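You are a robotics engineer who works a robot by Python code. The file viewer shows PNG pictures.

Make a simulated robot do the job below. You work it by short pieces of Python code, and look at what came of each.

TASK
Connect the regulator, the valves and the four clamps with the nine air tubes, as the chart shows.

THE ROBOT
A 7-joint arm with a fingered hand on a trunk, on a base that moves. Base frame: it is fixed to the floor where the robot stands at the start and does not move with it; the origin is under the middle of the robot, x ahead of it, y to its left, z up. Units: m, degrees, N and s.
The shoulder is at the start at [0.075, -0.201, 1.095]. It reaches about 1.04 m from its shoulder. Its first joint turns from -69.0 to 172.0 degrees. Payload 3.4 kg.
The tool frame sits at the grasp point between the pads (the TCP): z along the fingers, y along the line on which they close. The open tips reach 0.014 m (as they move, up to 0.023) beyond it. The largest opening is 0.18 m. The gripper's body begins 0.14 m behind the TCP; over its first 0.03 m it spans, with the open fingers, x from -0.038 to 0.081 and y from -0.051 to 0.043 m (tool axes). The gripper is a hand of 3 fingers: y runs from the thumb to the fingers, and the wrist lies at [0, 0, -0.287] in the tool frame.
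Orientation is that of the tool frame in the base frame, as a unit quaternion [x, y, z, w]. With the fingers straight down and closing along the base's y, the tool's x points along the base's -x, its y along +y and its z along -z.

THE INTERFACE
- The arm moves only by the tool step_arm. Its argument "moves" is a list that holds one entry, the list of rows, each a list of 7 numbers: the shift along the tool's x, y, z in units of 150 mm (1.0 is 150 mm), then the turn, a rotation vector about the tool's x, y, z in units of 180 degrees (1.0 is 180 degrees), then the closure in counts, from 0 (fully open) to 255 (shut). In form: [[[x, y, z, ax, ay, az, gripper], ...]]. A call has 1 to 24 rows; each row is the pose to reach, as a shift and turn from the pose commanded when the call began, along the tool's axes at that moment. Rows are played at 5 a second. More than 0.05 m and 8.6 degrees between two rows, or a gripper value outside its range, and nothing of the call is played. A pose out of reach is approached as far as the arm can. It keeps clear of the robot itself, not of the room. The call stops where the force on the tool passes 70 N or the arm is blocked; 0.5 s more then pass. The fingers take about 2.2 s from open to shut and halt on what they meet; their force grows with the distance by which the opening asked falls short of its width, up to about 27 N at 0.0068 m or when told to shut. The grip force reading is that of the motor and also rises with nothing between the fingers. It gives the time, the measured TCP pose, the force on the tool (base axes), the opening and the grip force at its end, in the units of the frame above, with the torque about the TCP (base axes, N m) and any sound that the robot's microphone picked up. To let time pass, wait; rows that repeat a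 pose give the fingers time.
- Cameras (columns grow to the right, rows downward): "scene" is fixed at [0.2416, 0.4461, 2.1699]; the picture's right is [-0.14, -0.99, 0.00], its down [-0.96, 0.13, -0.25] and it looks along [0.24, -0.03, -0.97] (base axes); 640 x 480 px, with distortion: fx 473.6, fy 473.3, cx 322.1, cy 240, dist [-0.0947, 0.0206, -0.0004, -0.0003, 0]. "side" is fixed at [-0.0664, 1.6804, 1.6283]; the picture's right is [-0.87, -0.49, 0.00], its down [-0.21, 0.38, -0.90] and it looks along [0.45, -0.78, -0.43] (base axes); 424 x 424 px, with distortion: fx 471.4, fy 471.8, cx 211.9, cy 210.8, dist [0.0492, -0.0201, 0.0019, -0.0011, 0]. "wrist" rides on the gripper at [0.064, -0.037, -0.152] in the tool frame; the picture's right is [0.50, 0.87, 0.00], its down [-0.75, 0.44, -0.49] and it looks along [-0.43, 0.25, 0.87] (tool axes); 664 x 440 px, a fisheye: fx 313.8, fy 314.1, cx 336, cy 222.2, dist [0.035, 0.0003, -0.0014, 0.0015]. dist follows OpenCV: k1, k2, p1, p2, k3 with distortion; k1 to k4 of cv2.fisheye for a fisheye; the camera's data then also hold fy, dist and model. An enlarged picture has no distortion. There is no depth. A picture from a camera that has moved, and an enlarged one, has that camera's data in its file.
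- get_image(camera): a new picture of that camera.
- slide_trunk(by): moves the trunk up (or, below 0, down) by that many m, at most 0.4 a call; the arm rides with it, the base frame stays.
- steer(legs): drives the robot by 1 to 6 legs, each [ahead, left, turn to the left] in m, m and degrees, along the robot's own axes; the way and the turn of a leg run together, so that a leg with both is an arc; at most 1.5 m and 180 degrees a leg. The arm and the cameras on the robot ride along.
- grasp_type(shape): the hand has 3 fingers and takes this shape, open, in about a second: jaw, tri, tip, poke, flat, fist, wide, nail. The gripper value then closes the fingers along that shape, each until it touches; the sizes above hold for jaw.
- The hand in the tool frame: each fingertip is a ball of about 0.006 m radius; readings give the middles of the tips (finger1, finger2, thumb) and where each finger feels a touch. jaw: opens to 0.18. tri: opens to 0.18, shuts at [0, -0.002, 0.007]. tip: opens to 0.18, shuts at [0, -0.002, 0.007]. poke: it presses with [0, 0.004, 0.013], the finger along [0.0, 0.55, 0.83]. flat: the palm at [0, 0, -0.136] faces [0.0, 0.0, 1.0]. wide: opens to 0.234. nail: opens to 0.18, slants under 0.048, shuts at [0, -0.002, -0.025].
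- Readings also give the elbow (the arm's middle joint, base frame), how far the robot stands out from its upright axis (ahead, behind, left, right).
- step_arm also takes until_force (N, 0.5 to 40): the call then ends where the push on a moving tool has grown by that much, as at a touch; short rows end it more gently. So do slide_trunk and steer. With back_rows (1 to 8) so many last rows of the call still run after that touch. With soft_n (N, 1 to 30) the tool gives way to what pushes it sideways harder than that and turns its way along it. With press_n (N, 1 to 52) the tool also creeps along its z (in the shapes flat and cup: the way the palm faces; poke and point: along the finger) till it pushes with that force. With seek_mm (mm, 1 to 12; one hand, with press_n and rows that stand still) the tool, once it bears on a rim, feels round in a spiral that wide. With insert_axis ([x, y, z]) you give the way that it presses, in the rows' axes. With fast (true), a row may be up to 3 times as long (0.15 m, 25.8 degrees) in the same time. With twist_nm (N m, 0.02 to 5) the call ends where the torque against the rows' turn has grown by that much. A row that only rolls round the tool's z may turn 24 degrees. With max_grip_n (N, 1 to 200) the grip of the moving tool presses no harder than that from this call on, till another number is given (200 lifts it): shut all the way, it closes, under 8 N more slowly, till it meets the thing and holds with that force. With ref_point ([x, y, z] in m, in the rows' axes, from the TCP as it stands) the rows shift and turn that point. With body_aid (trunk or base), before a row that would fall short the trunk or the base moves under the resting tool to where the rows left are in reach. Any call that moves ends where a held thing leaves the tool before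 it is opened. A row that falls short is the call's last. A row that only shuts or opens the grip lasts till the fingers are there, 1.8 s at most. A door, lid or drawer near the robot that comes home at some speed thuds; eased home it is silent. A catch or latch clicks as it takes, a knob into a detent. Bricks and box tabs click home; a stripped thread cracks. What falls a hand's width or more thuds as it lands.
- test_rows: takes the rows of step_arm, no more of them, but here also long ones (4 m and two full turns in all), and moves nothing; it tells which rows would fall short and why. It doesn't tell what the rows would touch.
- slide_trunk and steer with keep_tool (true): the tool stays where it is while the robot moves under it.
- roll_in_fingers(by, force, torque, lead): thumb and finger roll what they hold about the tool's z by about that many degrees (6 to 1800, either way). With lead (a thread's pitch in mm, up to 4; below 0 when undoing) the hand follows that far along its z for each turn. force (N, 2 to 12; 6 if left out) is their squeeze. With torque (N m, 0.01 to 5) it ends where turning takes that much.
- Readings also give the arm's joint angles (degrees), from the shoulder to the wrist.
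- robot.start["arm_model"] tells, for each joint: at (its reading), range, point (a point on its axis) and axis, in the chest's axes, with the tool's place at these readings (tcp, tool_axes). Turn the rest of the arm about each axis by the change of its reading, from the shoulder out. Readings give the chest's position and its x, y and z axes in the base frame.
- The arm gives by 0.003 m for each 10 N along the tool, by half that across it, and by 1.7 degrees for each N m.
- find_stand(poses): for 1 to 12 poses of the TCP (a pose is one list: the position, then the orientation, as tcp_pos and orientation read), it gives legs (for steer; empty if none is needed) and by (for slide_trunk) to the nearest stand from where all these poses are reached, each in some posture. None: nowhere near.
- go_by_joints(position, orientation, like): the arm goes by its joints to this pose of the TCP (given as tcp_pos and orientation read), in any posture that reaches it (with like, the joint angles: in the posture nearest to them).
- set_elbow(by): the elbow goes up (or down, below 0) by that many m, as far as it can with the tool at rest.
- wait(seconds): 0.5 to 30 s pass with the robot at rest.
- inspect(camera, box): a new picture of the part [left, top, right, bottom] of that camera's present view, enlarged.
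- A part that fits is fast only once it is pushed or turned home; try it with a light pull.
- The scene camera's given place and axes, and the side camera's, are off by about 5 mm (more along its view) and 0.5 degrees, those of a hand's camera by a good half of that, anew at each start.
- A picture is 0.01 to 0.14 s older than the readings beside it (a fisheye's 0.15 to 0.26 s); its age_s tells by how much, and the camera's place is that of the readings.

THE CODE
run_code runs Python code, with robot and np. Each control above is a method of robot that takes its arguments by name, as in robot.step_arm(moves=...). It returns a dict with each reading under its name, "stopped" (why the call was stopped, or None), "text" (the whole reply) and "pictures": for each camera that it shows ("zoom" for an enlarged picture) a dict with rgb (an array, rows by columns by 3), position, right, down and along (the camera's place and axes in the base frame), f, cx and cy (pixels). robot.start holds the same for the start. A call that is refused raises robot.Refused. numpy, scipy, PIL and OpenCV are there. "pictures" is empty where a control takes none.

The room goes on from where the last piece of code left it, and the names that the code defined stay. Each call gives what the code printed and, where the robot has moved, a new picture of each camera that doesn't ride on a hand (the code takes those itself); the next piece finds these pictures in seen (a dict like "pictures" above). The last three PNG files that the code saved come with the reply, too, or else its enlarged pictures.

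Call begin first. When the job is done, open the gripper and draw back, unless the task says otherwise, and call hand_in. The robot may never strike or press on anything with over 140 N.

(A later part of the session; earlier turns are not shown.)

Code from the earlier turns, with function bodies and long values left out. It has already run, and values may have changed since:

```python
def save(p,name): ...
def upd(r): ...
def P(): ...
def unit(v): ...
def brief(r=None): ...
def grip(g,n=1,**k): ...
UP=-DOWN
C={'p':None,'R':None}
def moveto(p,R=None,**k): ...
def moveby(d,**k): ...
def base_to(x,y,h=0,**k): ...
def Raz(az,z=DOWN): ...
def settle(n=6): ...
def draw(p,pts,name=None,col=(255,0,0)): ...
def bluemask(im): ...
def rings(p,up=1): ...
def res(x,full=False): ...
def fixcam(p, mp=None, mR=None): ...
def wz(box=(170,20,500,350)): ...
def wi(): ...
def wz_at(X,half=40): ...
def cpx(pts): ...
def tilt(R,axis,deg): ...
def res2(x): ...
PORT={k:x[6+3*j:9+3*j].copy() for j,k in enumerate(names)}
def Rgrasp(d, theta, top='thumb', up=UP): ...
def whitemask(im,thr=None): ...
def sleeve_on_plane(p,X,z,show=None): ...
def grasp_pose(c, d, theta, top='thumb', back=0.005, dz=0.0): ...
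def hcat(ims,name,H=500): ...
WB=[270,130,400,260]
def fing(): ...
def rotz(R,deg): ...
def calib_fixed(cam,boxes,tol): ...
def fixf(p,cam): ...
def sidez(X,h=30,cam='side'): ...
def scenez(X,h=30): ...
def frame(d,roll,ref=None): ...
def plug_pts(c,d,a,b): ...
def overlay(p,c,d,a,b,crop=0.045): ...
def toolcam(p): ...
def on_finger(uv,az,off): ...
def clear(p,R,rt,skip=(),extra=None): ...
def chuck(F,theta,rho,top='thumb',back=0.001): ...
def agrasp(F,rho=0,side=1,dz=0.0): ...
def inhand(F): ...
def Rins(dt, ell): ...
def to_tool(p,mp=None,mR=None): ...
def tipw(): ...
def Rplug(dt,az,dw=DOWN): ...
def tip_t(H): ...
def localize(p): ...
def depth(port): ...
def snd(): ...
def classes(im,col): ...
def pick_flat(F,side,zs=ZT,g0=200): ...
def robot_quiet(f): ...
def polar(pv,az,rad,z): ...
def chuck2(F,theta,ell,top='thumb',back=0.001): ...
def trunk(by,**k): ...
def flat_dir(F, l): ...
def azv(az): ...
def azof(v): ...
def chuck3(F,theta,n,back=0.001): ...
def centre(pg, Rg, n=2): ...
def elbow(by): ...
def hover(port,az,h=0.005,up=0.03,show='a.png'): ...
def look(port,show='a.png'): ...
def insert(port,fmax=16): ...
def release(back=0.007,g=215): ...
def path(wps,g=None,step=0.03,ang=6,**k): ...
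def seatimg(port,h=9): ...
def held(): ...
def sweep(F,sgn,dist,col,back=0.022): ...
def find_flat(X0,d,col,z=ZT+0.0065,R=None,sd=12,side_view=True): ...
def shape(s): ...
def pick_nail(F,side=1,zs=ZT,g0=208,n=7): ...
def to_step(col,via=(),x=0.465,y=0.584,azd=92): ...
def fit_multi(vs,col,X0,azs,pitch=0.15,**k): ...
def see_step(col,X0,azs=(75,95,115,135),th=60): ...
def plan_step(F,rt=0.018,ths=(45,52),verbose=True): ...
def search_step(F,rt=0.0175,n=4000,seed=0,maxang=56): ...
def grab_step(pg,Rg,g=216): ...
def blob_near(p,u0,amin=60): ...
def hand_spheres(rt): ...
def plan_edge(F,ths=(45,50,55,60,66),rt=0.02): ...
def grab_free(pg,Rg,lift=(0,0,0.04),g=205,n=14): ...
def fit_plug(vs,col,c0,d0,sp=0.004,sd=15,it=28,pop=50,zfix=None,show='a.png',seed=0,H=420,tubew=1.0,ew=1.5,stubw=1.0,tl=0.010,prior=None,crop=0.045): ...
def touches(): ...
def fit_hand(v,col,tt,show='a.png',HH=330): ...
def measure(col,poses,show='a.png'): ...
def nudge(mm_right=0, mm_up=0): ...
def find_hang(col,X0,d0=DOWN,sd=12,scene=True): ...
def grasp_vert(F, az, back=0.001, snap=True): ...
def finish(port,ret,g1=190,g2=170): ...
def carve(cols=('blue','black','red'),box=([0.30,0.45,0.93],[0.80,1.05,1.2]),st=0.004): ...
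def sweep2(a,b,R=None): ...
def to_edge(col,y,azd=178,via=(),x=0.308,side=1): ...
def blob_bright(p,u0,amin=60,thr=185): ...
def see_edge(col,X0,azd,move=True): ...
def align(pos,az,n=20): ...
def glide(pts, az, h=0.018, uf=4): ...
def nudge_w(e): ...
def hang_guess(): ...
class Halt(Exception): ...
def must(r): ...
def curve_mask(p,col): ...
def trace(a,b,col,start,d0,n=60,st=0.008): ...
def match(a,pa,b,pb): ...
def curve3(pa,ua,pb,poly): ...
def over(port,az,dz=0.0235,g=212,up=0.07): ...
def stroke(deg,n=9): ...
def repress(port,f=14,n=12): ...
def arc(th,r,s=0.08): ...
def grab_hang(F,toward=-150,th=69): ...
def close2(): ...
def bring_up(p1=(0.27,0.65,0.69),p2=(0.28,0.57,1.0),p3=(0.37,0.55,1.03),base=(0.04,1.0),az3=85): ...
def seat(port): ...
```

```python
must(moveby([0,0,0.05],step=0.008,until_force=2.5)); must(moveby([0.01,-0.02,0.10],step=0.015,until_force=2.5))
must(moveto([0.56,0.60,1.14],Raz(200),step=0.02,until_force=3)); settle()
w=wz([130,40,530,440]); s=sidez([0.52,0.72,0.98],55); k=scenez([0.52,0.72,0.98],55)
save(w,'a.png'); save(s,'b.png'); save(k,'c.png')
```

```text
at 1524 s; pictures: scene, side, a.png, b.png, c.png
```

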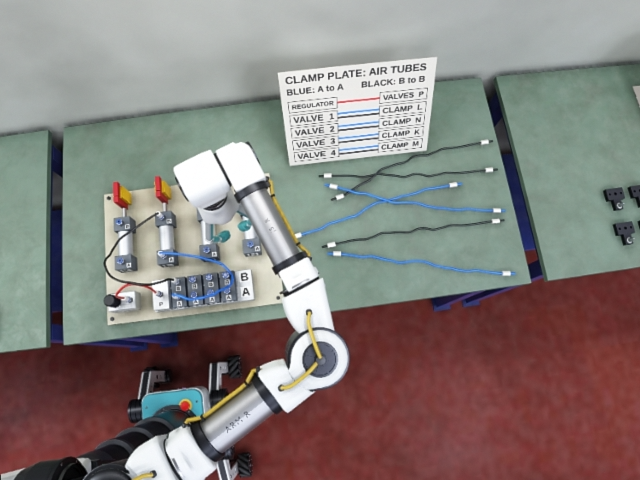

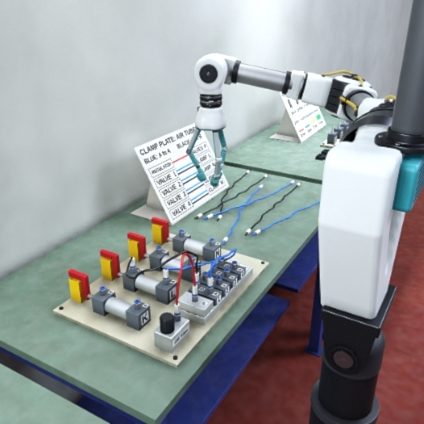

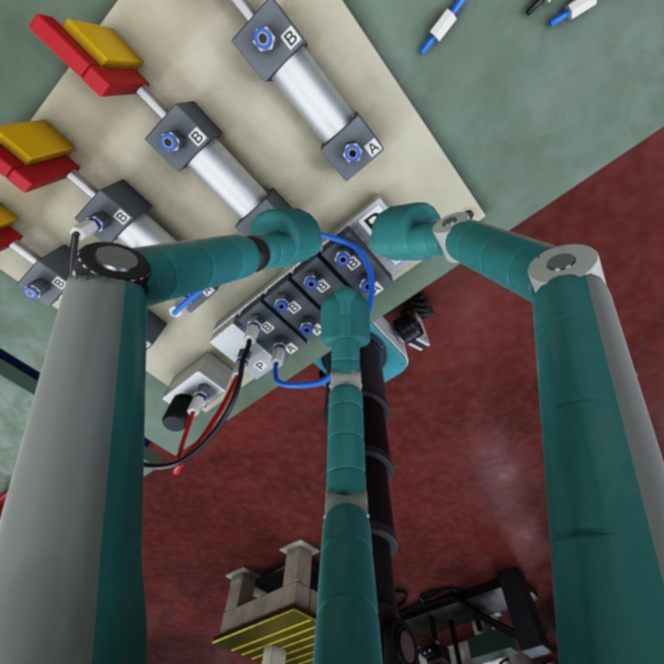

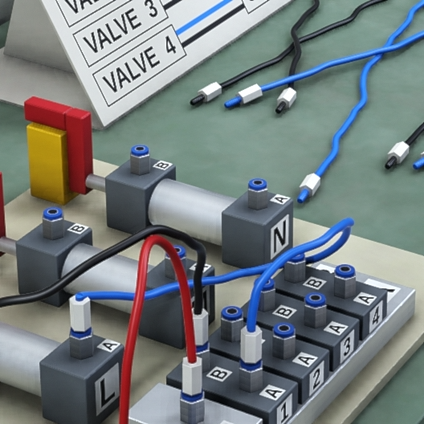

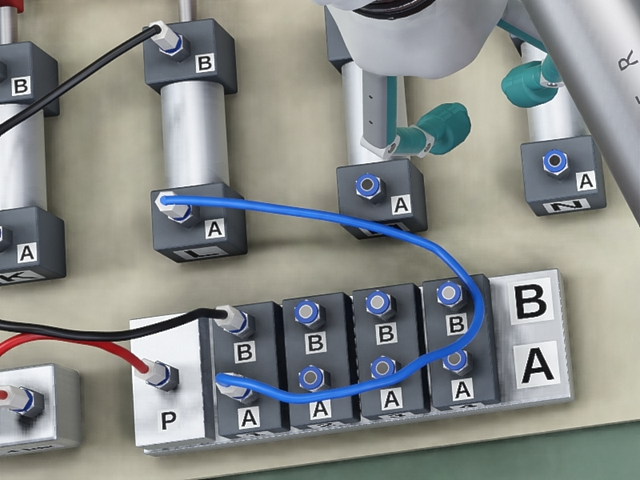

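```python
cv=curve3(k,[(250,207),(380,226),(430,244),(468,280),(480,310),(466,342),(420,362),(370,386),(300,397)],s,[(80,297),(130,293),(200,279),(270,266),(310,258),(335,246),(347,232),(350,222),(335,231),(300,248),(268,270),(255,295),(251,330)])
```

```text
(250, 207) [[0.559, 0.778, 0.933]] 0.0006
(380, 226) [[0.541, 0.702, 0.91]] 0.0009
(430, 244) [[0.526, 0.673, 0.905]] 0.001
(468, 280) [[0.497, 0.65, 0.909], [0.496, 0.648, 0.917]] 0.0001
(480, 310) [[0.475, 0.642, 0.921], [0.472, 0.64, 0.935]] 0.0001
(466, 342) [[0.45, 0.648, 0.953]] 0.0
(420, 362) [[0.44, 0.675, 0.962], [0.439, 0.673, 0.971]] 0.0002
(370, 386) [[0.428, 0.703, 0.979], [0.426, 0.701, 0.988]] 0.0001
(300, 397) [[0.426, 0.743, 0.986], [0.424, 0.74, 0.998]] 0.0002
at 1524 s; pictures: none, as the robot has not moved
```

```python
X=np.array([0.461,0.642,0.944])
for az in (250,260,270): print(az,[clear(X+[0,0,-0.011],Raz(az),rt) for rt in (0.019,0.008)])
R=Raz(262)
must(moveto(X+[0,0,0.11],R,step=0.02,until_force=3)); must(moveto(X+[0,0,0.035],R,g=216,step=0.012,until_force=2.5)); settle()
hcat([draw(wz(WB),{'x':X}),draw(sidez(X,25),{'x':X})],'a.png',440)
```

```text
250 [(0.0062, 'f4B', 30), (0.0045, 'f4A', 30)]
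260 [(0.0043, 'f4A', 30), (0.0031, 'f4A', 30)]
270 [(0.001, 'f4A', 30), (0.0018, 'f4A', 30)]
at 1534 s; pictures: scene, side, a.png
```

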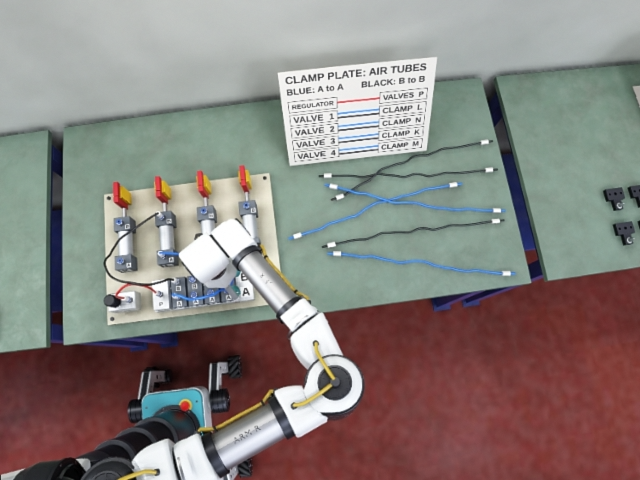

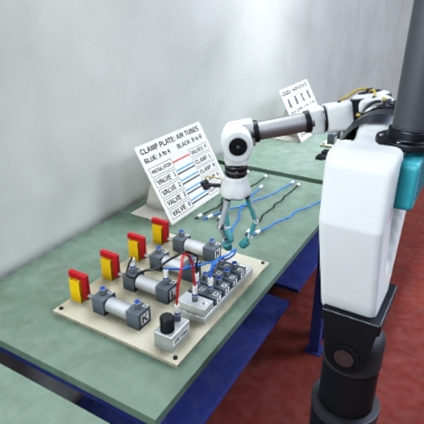

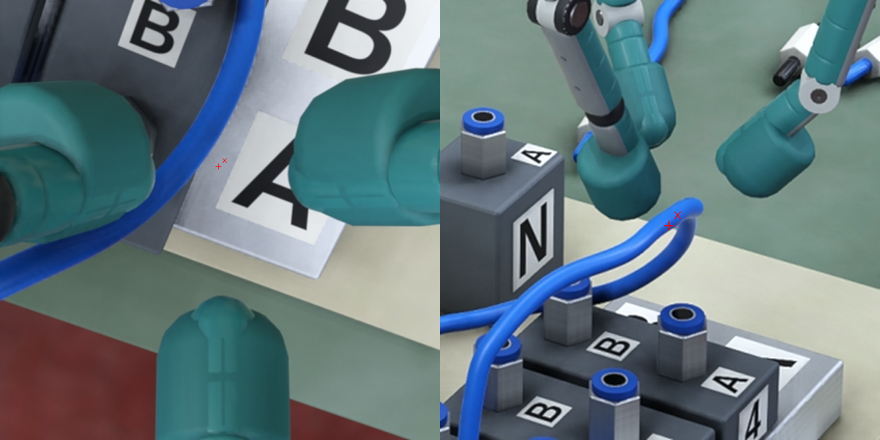

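```python
X=X+[0,0.003,0.002]
must(moveto(X+[0,0,-0.011],Raz(258),step=0.005,until_force=2.5)); grip(250,3,max_grip_n=5); fing(); i1=wz(WB)
A0=np.array([0.4474,0.7958,0.955]); A1=np.array([0.5657,0.8244,0.955]); ax=unit(A1-A0); lf=np.cross(UP,ax)
must(path([(arc(-75,0.155,-0.01),Raz(265)),(arc(-55,0.165,0.0),Raz(272)),(arc(-30,0.17,0.01),Raz(278)),(arc(0,0.175,0.02),Raz(282))],step=0.008,until_force=2.5)); fing()
hcat([i1,wz(WB),sidez([0.5,0.8,1.04],70)],'a.png',440)
```

```text
w 0.0065 ff 4.6 F [-0.02, -0.04, 0.04] tips [[8.0, 5.1, 7.0], [-4.7, 3.1, 6.3], [0.0, -8.4, 7.0]] []
w 0.0062 ff 4.9 F [-0.7, -0.9, -0.3] tips [[7.0, 7.2, 7.0], [-4.7, 3.1, 6.3], [-0.8, -8.6, 7.8]] []
at 1549 s; pictures: scene, side, a.png
```

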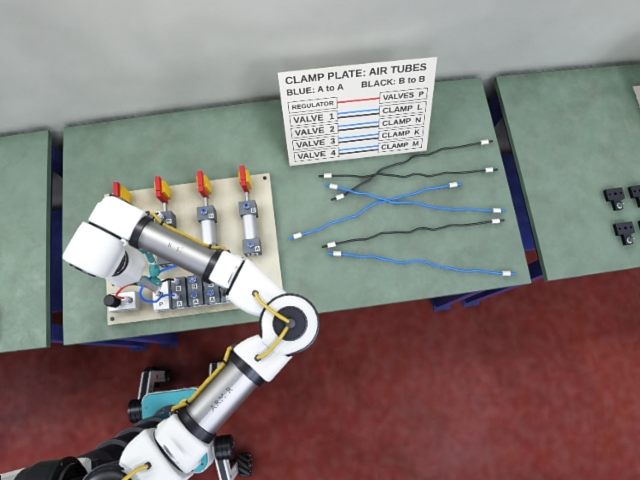

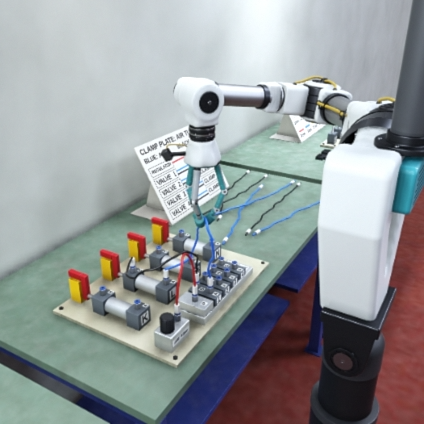

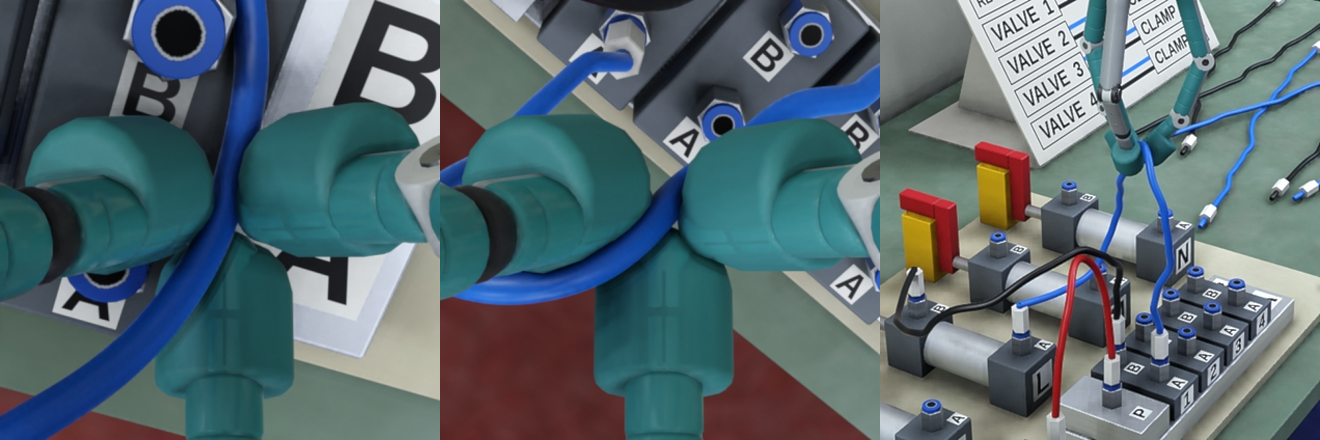

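```python
must(path([(arc(15,0.19,0.03),Raz(305)),(arc(32,0.19,0.04),Raz(325))],step=0.008,until_force=2.5)); fing(); i1=sidez([0.5,0.85,1.04],70); i2=wi()
grip(185,3); upd(robot.wait(seconds=1.5))
hcat([i1,i2],'b.png',440)
hcat([wi(),sidez([0.5,0.85,1.04],70)],'a.png',440)
```

```text
w 0.0062 ff 4.8 F [-0.3, -0.3, 0.7] tips [[7.0, 7.2, 7.0], [-4.7, 3.1, 6.3], [-0.8, -8.6, 7.8]] []
at 1557 s; pictures: scene, side, b.png, a.png
```

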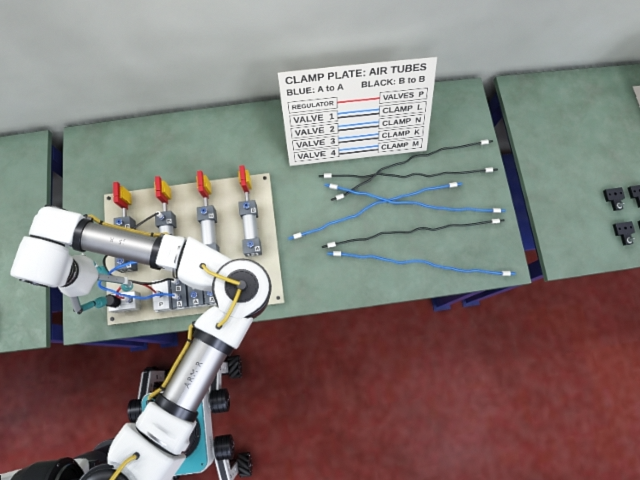

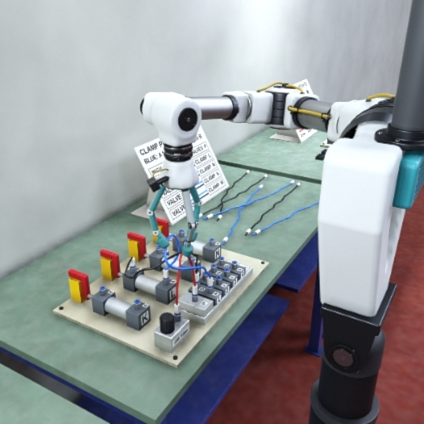

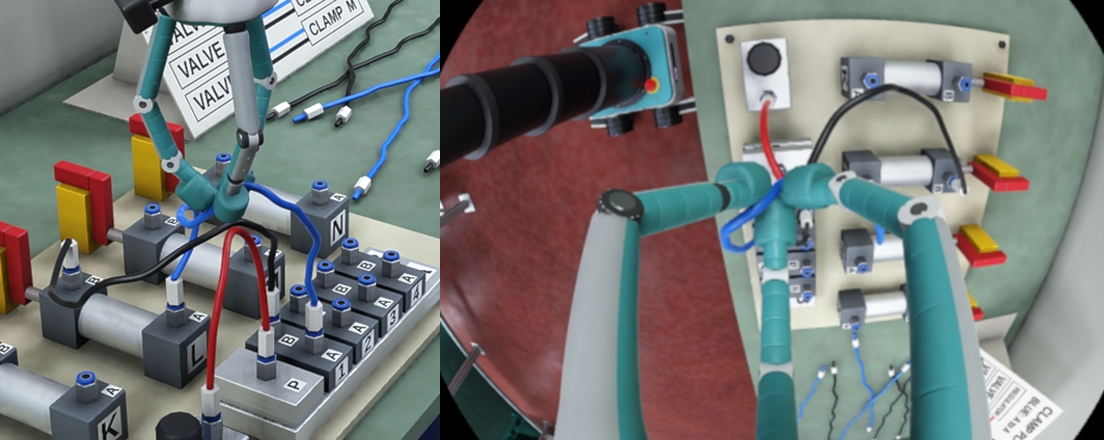

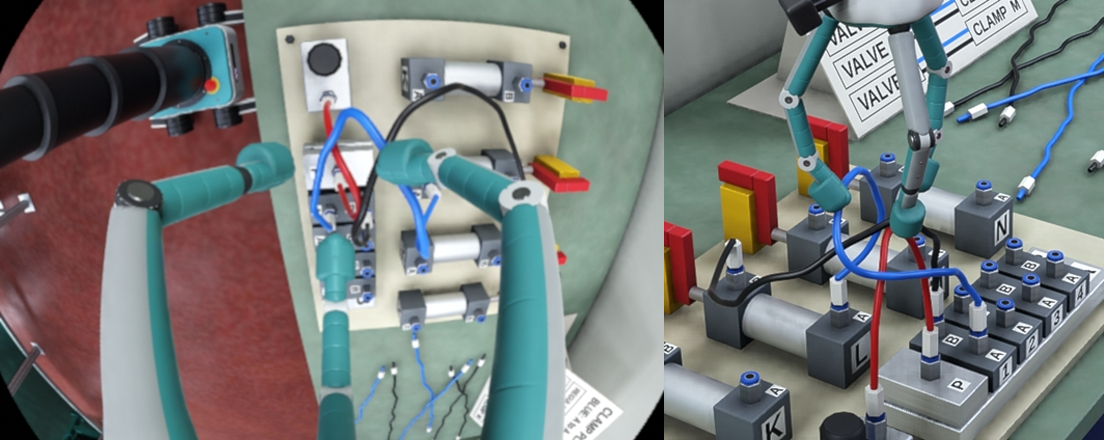

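```python
must(moveby([0,0,0.09],step=0.01,until_force=2.5))
must(moveto([0.46,0.60,1.22],Raz(200),step=0.025,ang=7,until_force=3)); settle()
s=sidez([0.52,0.82,1.0],60); k=scenez([0.52,0.82,0.98],55)
hcat([s,k],'a.png',560)
```

```text
at 1575 s; pictures: scene, side, a.png
```

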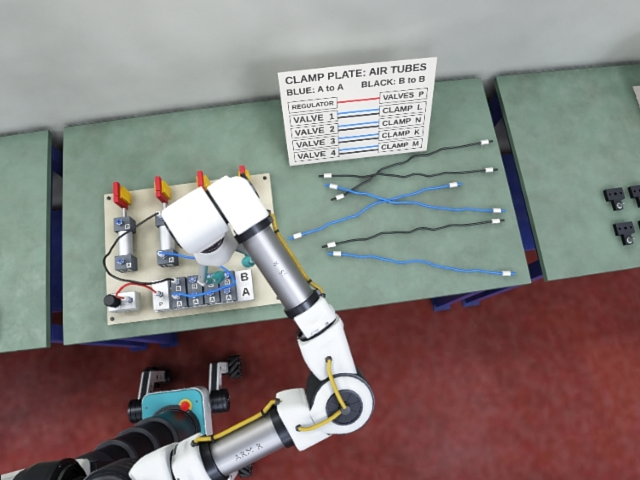

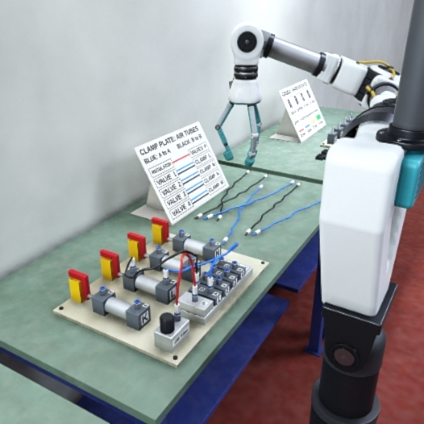

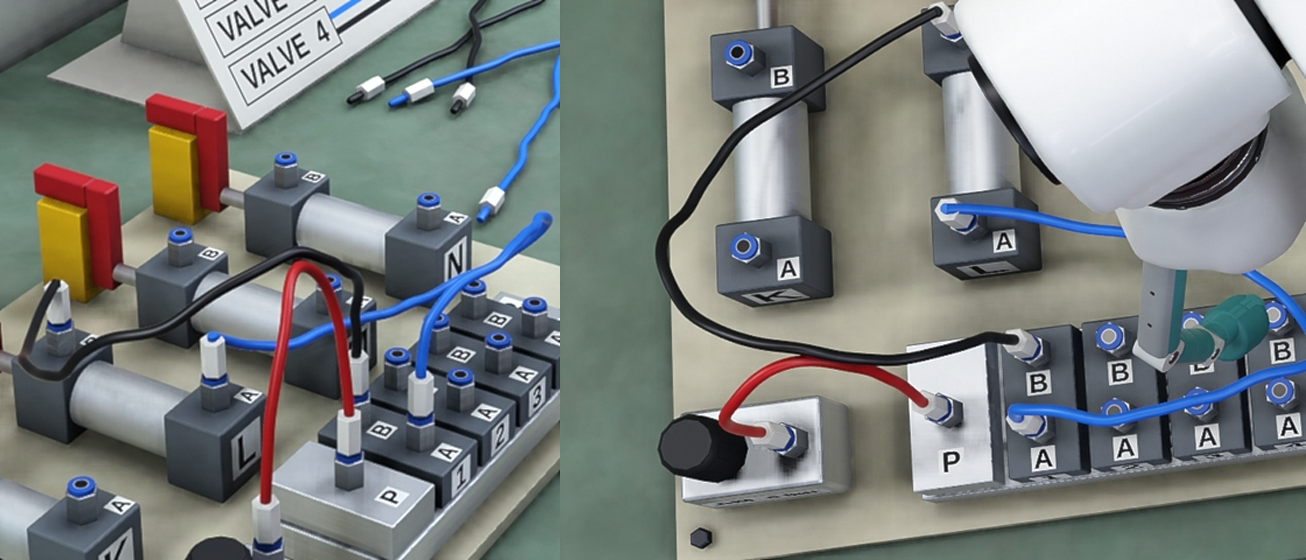

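```python
must(moveto([0.50,0.50,1.18],Raz(230),step=0.025,ang=7,until_force=3)); settle()
s=sidez([0.50,0.70,0.96],40); k=scenez([0.50,0.70,0.96],40)
save(s,'b.png'); save(k,'c.png')
```

```text
at 1582 s; pictures: scene, side, b.png, c.png
```

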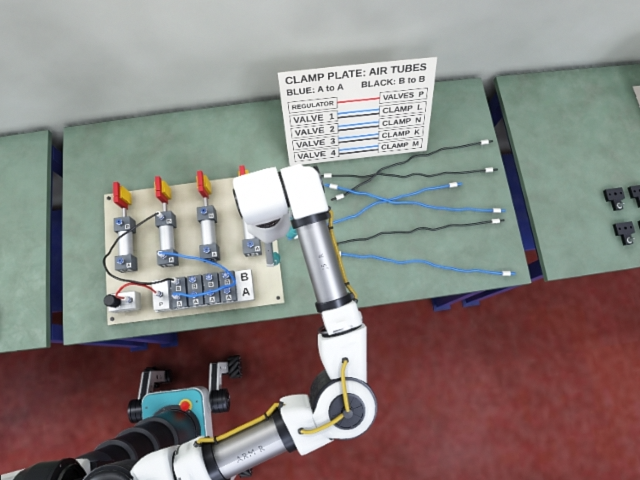

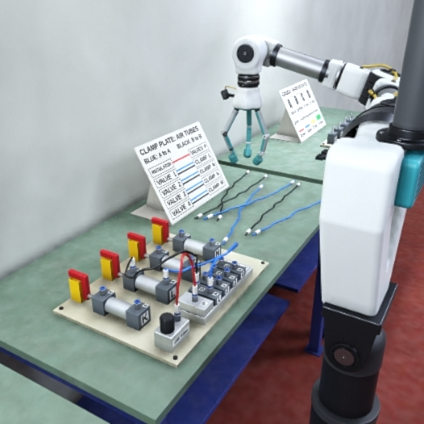

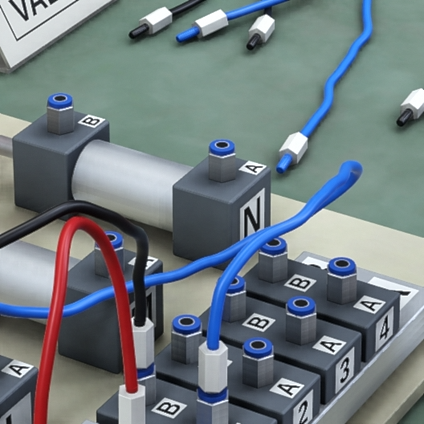

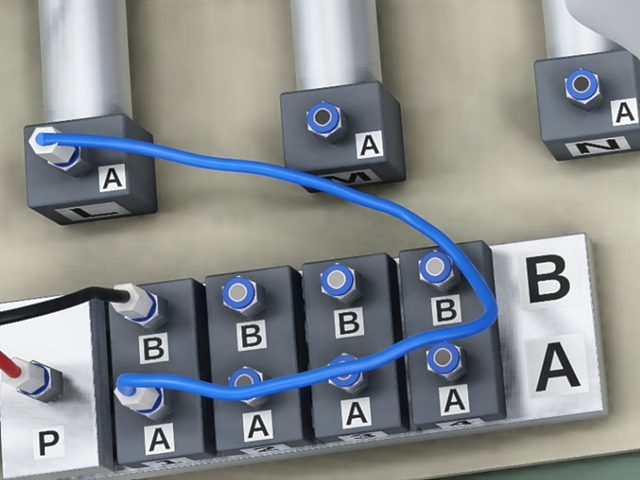

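```python
print('hinge side');cv=curve3(k,[(180,157),(300,178),(390,209),(440,240),(470,275),(490,305)],s,[(0,308),(50,312),(100,296),(160,280),(220,256),(280,230),(320,205),(345,185),(355,168)])
print('root side');cv2_=curve3(k,[(490,315),(470,329),(420,338),(350,370),(250,391)],s,[(355,168),(345,172),(325,195),(295,222),(255,243),(225,280),(213,340)])
```

```text
hinge side
(180, 157) [[0.556, 0.772, 0.922]] 0.0
(300, 178) [[0.54, 0.72, 0.913]] 0.0003
(390, 209) [[0.52, 0.68, 0.913]] 0.0005
(440, 240) [[0.5, 0.657, 0.921]] 0.0001
(470, 275) [[0.479, 0.643, 0.935]] 0.0001
(490, 305) [[0.461, 0.632, 0.953]] 0.0002
root side
(490, 315) [[0.454, 0.631, 0.966]] 0.0
(470, 329) [[0.449, 0.64, 0.972]] 0.0014
(420, 338) [[0.446, 0.66, 0.98]] 0.0001
(350, 370) [[0.434, 0.688, 0.994]] 0.0
(250, 391) [[0.431, 0.731, 0.997]] 0.0
at 1582 s; pictures: none, as the robot has not moved
```

```python
X=np.array([0.467,0.636,0.947]); R=Raz(275)
print([clear(X+[0,0,-0.017],R,rt) for rt in (0.019,0.008)])
must(moveto(X+[0,0,0.11],R,step=0.02,until_force=3)); must(moveto(X+[0,0,0.045],R,g=216,step=0.012,until_force=2.5)); settle(); i0=draw(wz(WB),{'x':X})
must(moveto(X+[0,0,-0.017],R,step=0.005,until_force=2.5)); i1=wz(WB); grip(250,3,max_grip_n=5); fing()
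hcat([i0,i1,wz(WB),sidez(X,25)],'a.png',400)
```

```text
[(0.0053, 'f4A', 30), (0.0065, 'f4A', 31)]
w 0.0029 ff 0.1 F [0.17, 0.09, -0.17] tips [[6.8, 3.6, 6.5], [-6.1, 4.1, 7.1], [0.1, -8.5, 7.2]] []
at 1598 s; pictures: scene, side, a.png
```

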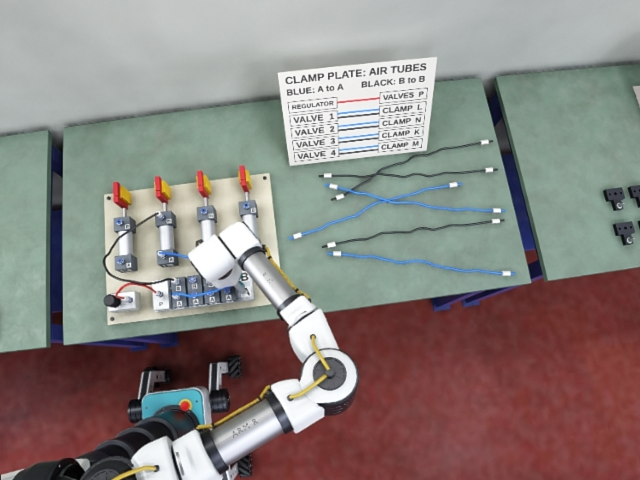

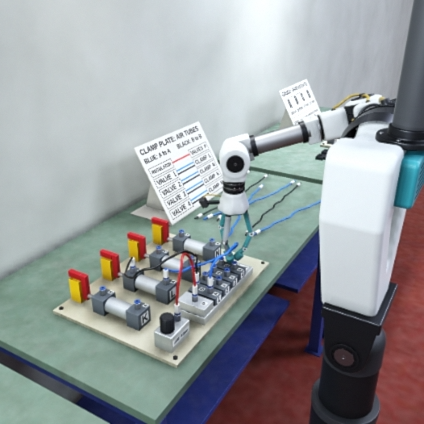

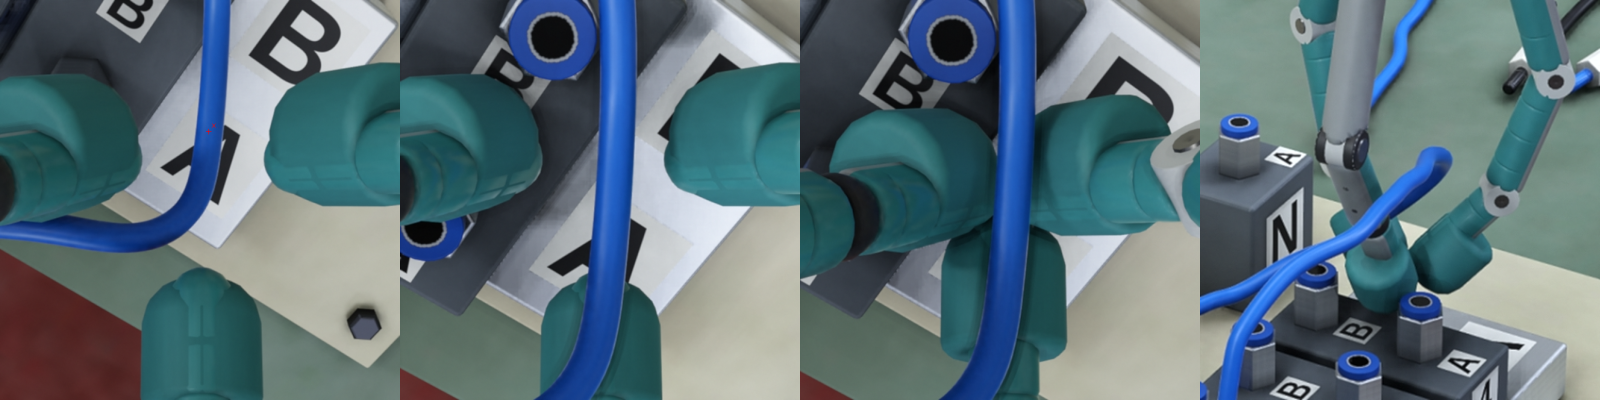

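```python
must(path([(arc(-75,0.17,0.0),R),(arc(-55,0.18,0.02),R),(arc(-30,0.185,0.04),R),(arc(0,0.19,0.05),R)],step=0.008,until_force=2.5)); i0=sidez([0.5,0.85,1.04],70)
must(path([(arc(25,0.19,0.055),R),(arc(45,0.19,0.06),R),(arc(62,0.19,0.06),R)],step=0.008,until_force=2.5)); fing(); brief()
hcat([i0,sidez([0.5,0.9,1.02],70),wi()],'a.png',440)
```

```text
w 0.0033 ff 0.1 F [0.5, 0.3, 0.3] tips [[7.9, 3.9, 8.0], [-7.3, 4.2, 7.1], [0.2, -8.6, 6.9]] []
t 1621.5 pos [0.4662, 0.972, 1.0294] q [0.999, 0.042, 0.0, 0.001] F [0.5, 0.3, 0.3]  w 0.0033 ff 0.1 J [75.5, 30.4, -82.4, 106.0, -102.2, 93.7, -20.9] stop None
at 1621 s; pictures: scene, side, a.png
```

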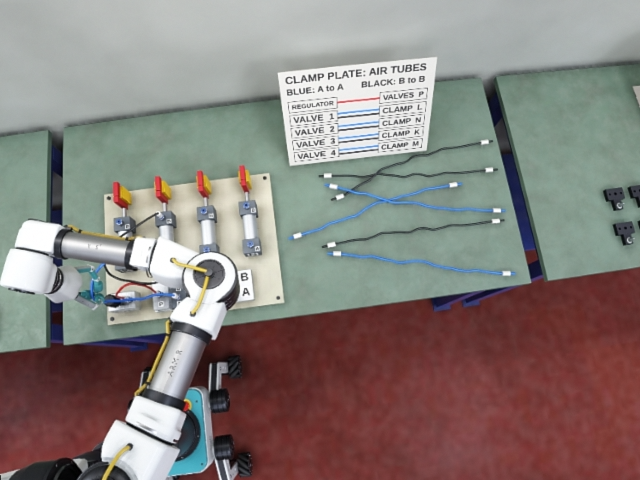

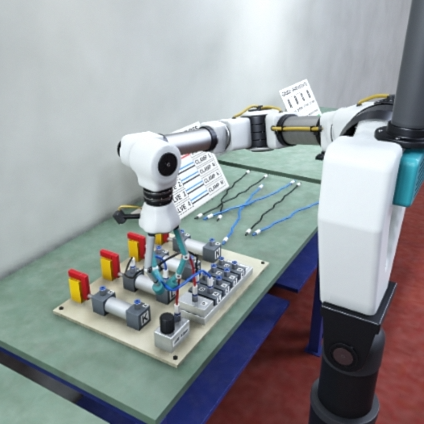

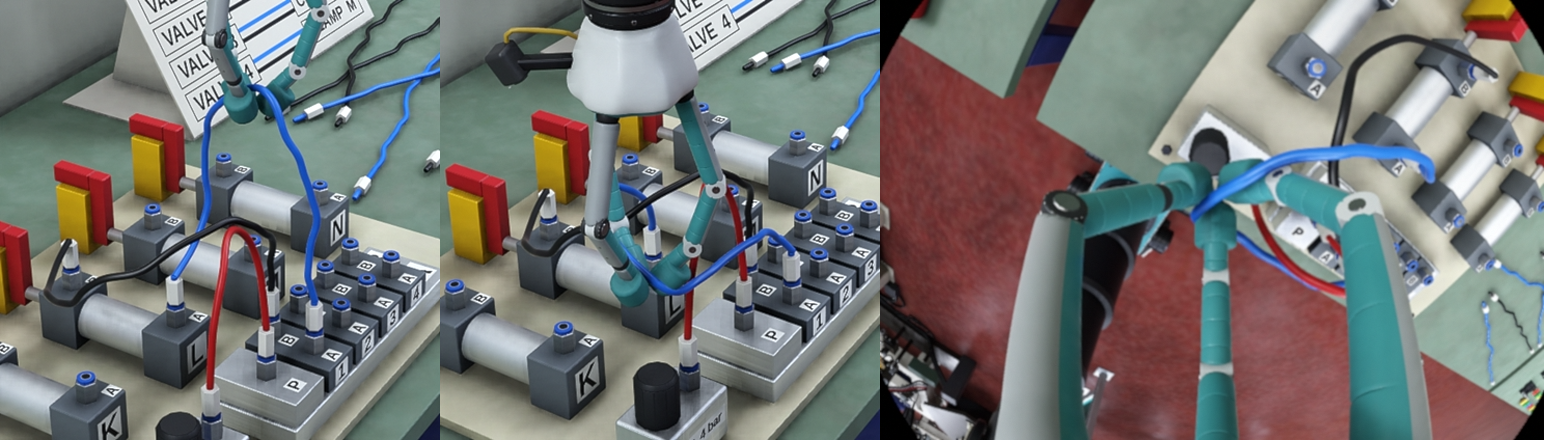

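```python
must(moveby([0.01,0.01,-0.02],step=0.006,until_force=2.5))
grip(205,3); upd(robot.wait(seconds=1.5)); i0=wi(); i1=sidez([0.5,0.9,1.0],60)
hcat([i0,i1],'a.png',480)
```

```text
at 1626 s; pictures: scene, side, a.png
```

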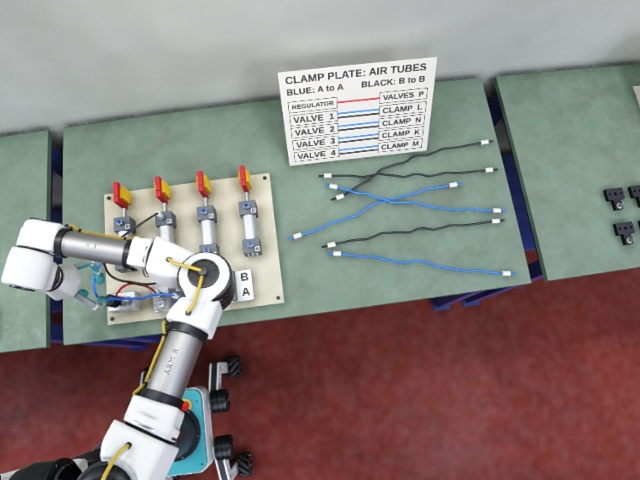

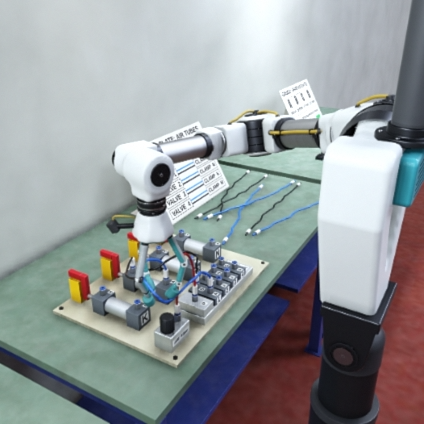

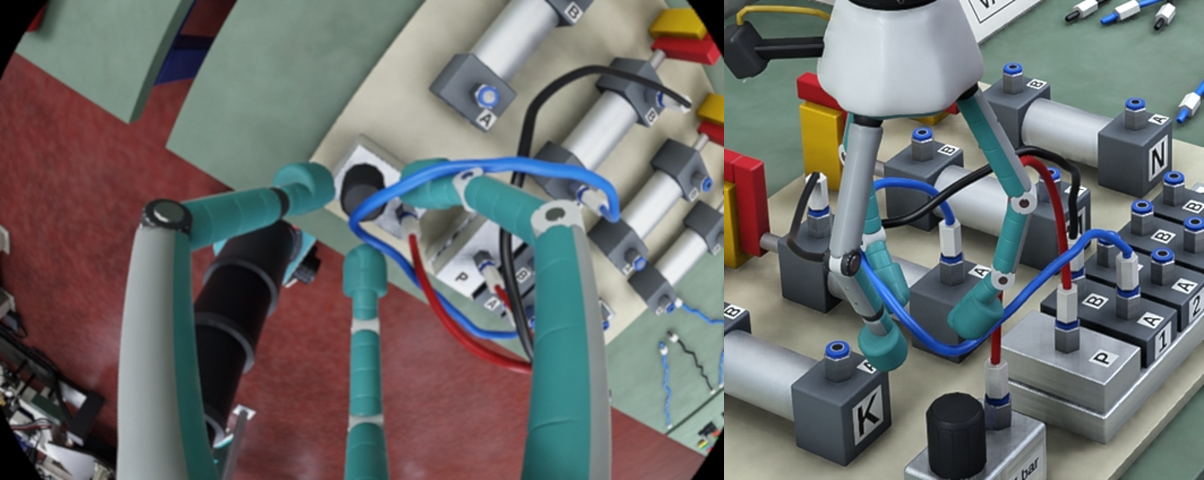

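```python
must(moveby([-0.022,-0.008,0.0],g=215,step=0.004,until_force=2)); upd(robot.wait(seconds=1)); i0=wi(); i1=sidez([0.5,0.9,1.0],60)
hcat([i0,i1],'a.png',480)
```

```text
at 1629 s; pictures: scene, side, a.png
```

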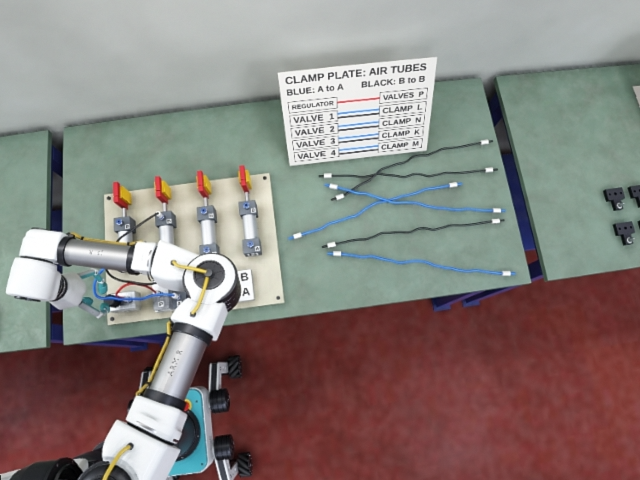

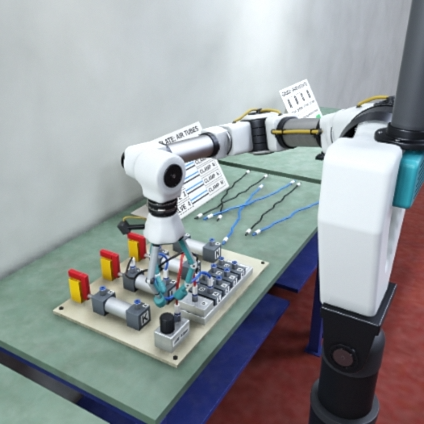

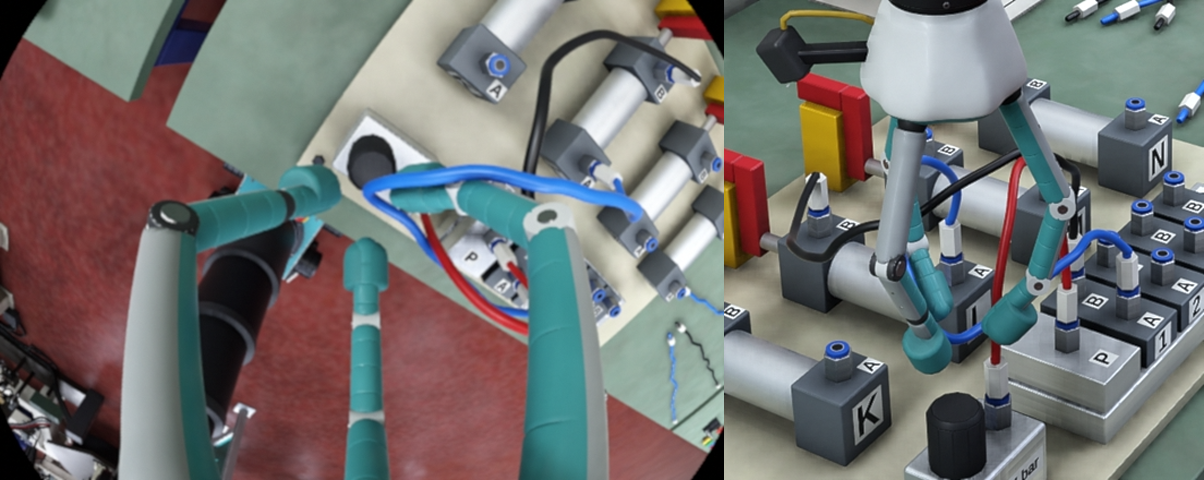

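```python
must(moveby([0.02,0.0,-0.012],step=0.004,until_force=2))
must(moveby([0.012,0.0,0.012],g=180,step=0.004,until_force=2)); i0=sidez([0.5,0.9,1.0],60); w0=wi()
must(moveby([0.012,0.0,0.022],g=150,step=0.004,until_force=2)); upd(robot.wait(seconds=1))
hcat([w0,i0],'b.png',440)
hcat([wi(),sidez([0.5,0.9,1.0],60)],'a.png',440)
```

```text
at 1635 s; pictures: scene, side, b.png, a.png
```

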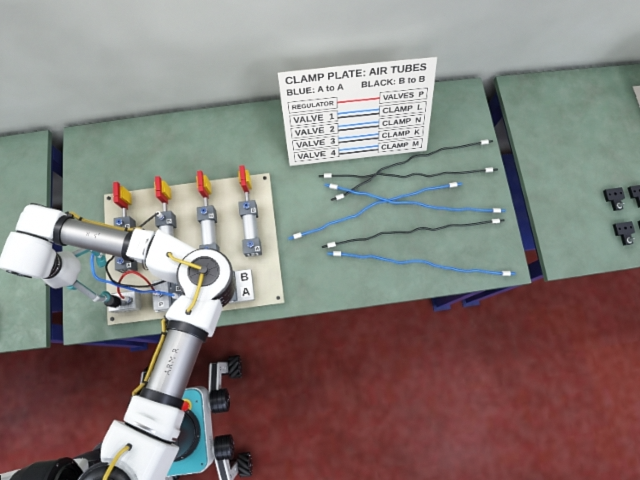

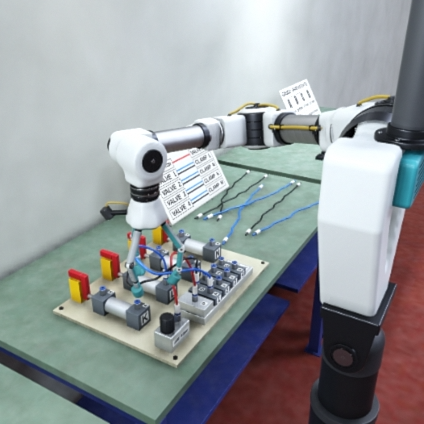

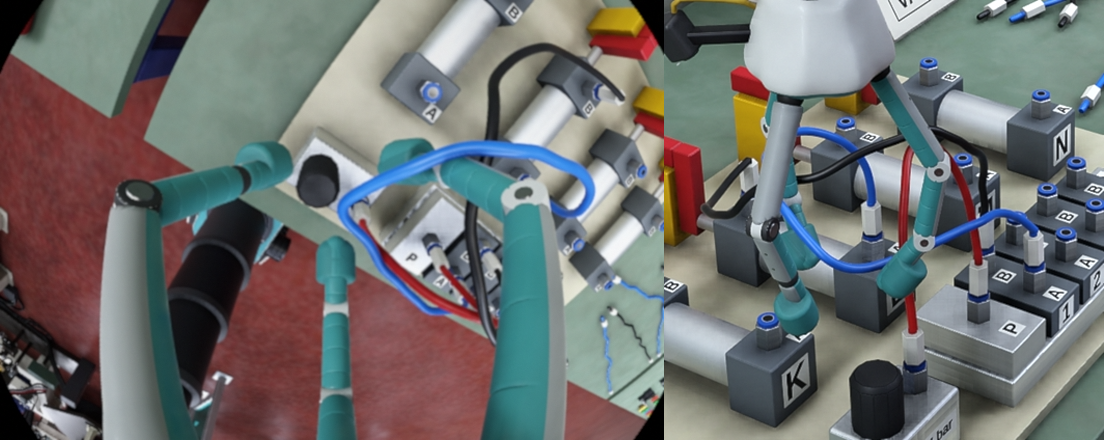

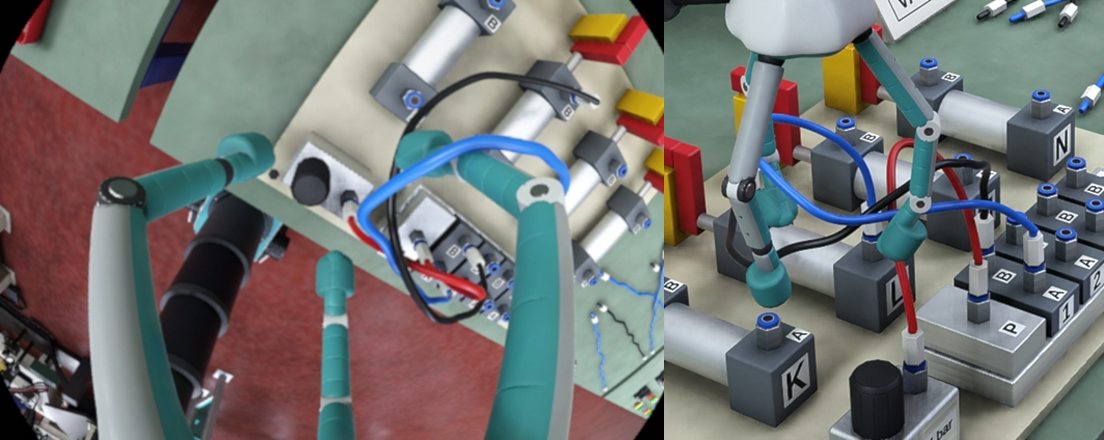

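```python
print(P(),[clear(np.array([0.505,1.01,z]),C['R'],0.02) for z in (0.96,0.945)])
must(moveto([0.505,0.995,1.04],g=200,step=0.005,until_force=2)); grip(250,3); i0=sidez([0.5,0.92,1.0],60); w0=wi()
must(moveto([0.505,1.01,0.99],step=0.005,until_force=2)); settle(); fing()
hcat([w0,i0],'b.png',440)
hcat([wi(),sidez([0.5,0.92,1.0],60)],'a.png',440)
```

```text
[0.4975 0.9737 1.0315] [(0.0108, 'knob', 15), (0.0003, 'knob', 16)]
STOP stopped in row 5: the force on the tool changed by as much as was asked; the commanded pos [0.5043 0.9941 1.0381] [-1.0, -2.3, -1.1]
Traceback (most recent call last):
  File "code173", line 2, in <module>
    must(moveto([0.505,0.995,1.04],g=200,step=0.005,until_force=2)); grip(250,3); i0=sidez([0.5,0.92,1.0],60); w0=wi()
    ~~~~^^^^^^^^^^^^^^^^^^^^^^^^^^^^^^^^^^^^^^^^^^^^^^^^^^^^^^^^^^^
  File "code100", line 3, in must
    if r['stopped'] or r.get('short'): raise Halt(r['stopped'] or 'short')
                                       ^^^^^^^^^^^^^^^^^^^^^^^^^^^^^^^^^^^
Halt: stopped in row 5: the force on the tool changed by as much as was asked; the commanded pose now lies on the row's line, as far along as the tool got
at 1637 s; pictures: scene, side
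```

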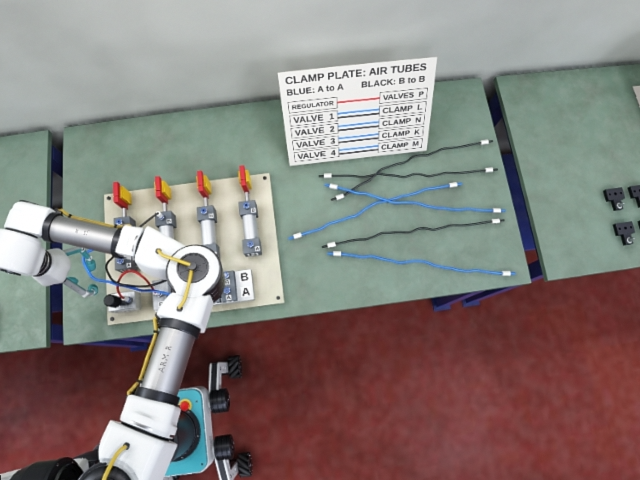

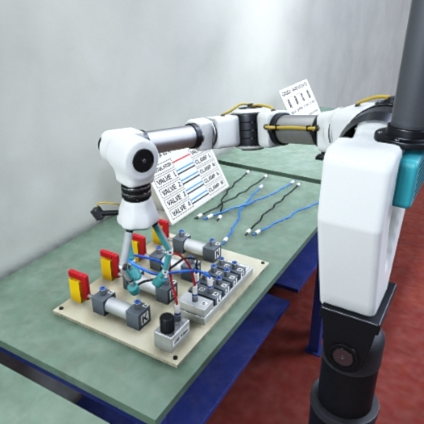

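```python
upd(robot.wait(seconds=1)); fing()
hcat([wi(),sidez([0.5,0.92,1.03],55)],'a.png',560)
```

```text
w 0.0384 ff 0.1 F [-0.53, -2.42, -1.31] tips [[22.2, 13.1, 7.3], [-21.8, 12.9, 7.6], [-0.6, -25.8, 6.9]] []
at 1638 s; pictures: scene, side, a.png
```

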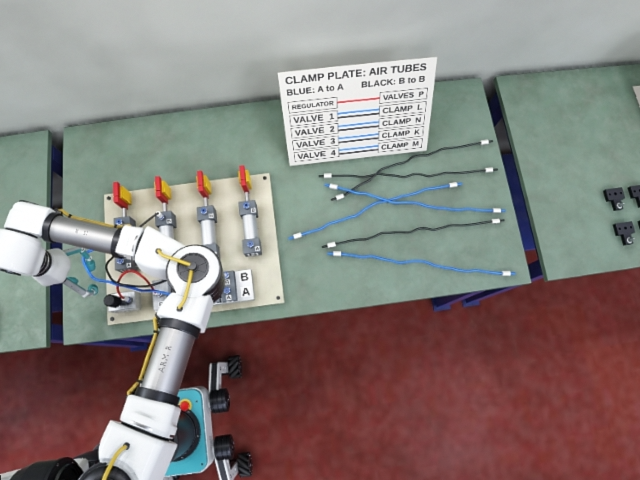

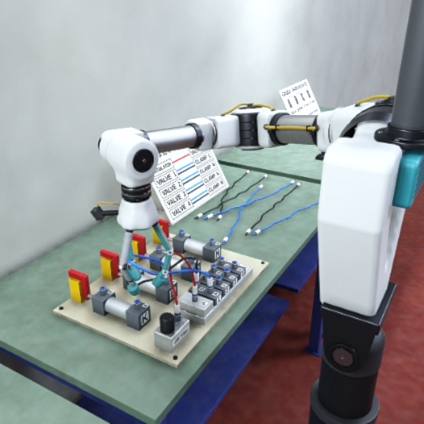

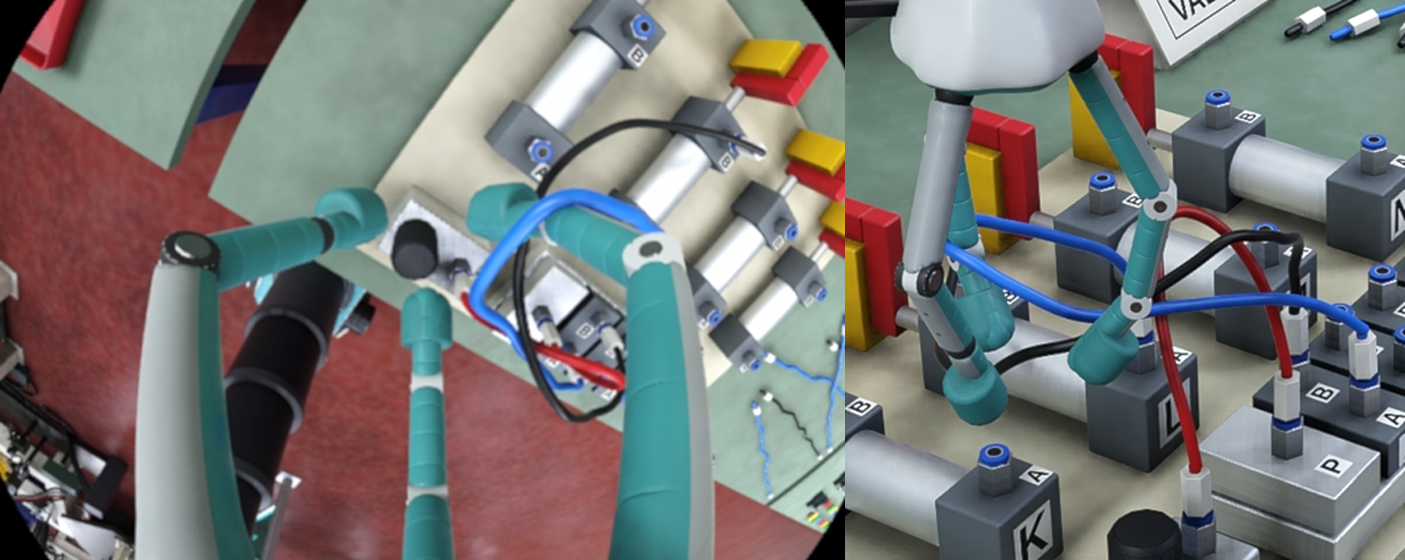

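```python
must(moveby([0,-0.03,0.012],step=0.005,until_force=3)); upd(robot.wait(seconds=0.5)); fing()
must(moveto([0.50,0.93,1.10],g=160,step=0.006,until_force=2)); upd(robot.wait(seconds=1)); fing()
hcat([wi(),sidez([0.5,0.88,1.06],60)],'a.png',520)
```

```text
w 0.0384 ff 0.0 F [-0.42, -0.3, -0.91] tips [[21.8, 12.2, 7.0], [-21.8, 12.9, 7.6], [-0.6, -25.8, 6.9]] []
w 0.0664 ff 0.1 F [-0.4, -0.6, -0.59] tips [[34.6, 20.5, 8.5], [-34.5, 19.6, 7.0], [0.0, -40.0, 7.8]] []
at 1644 s; pictures: scene, side, a.png
```

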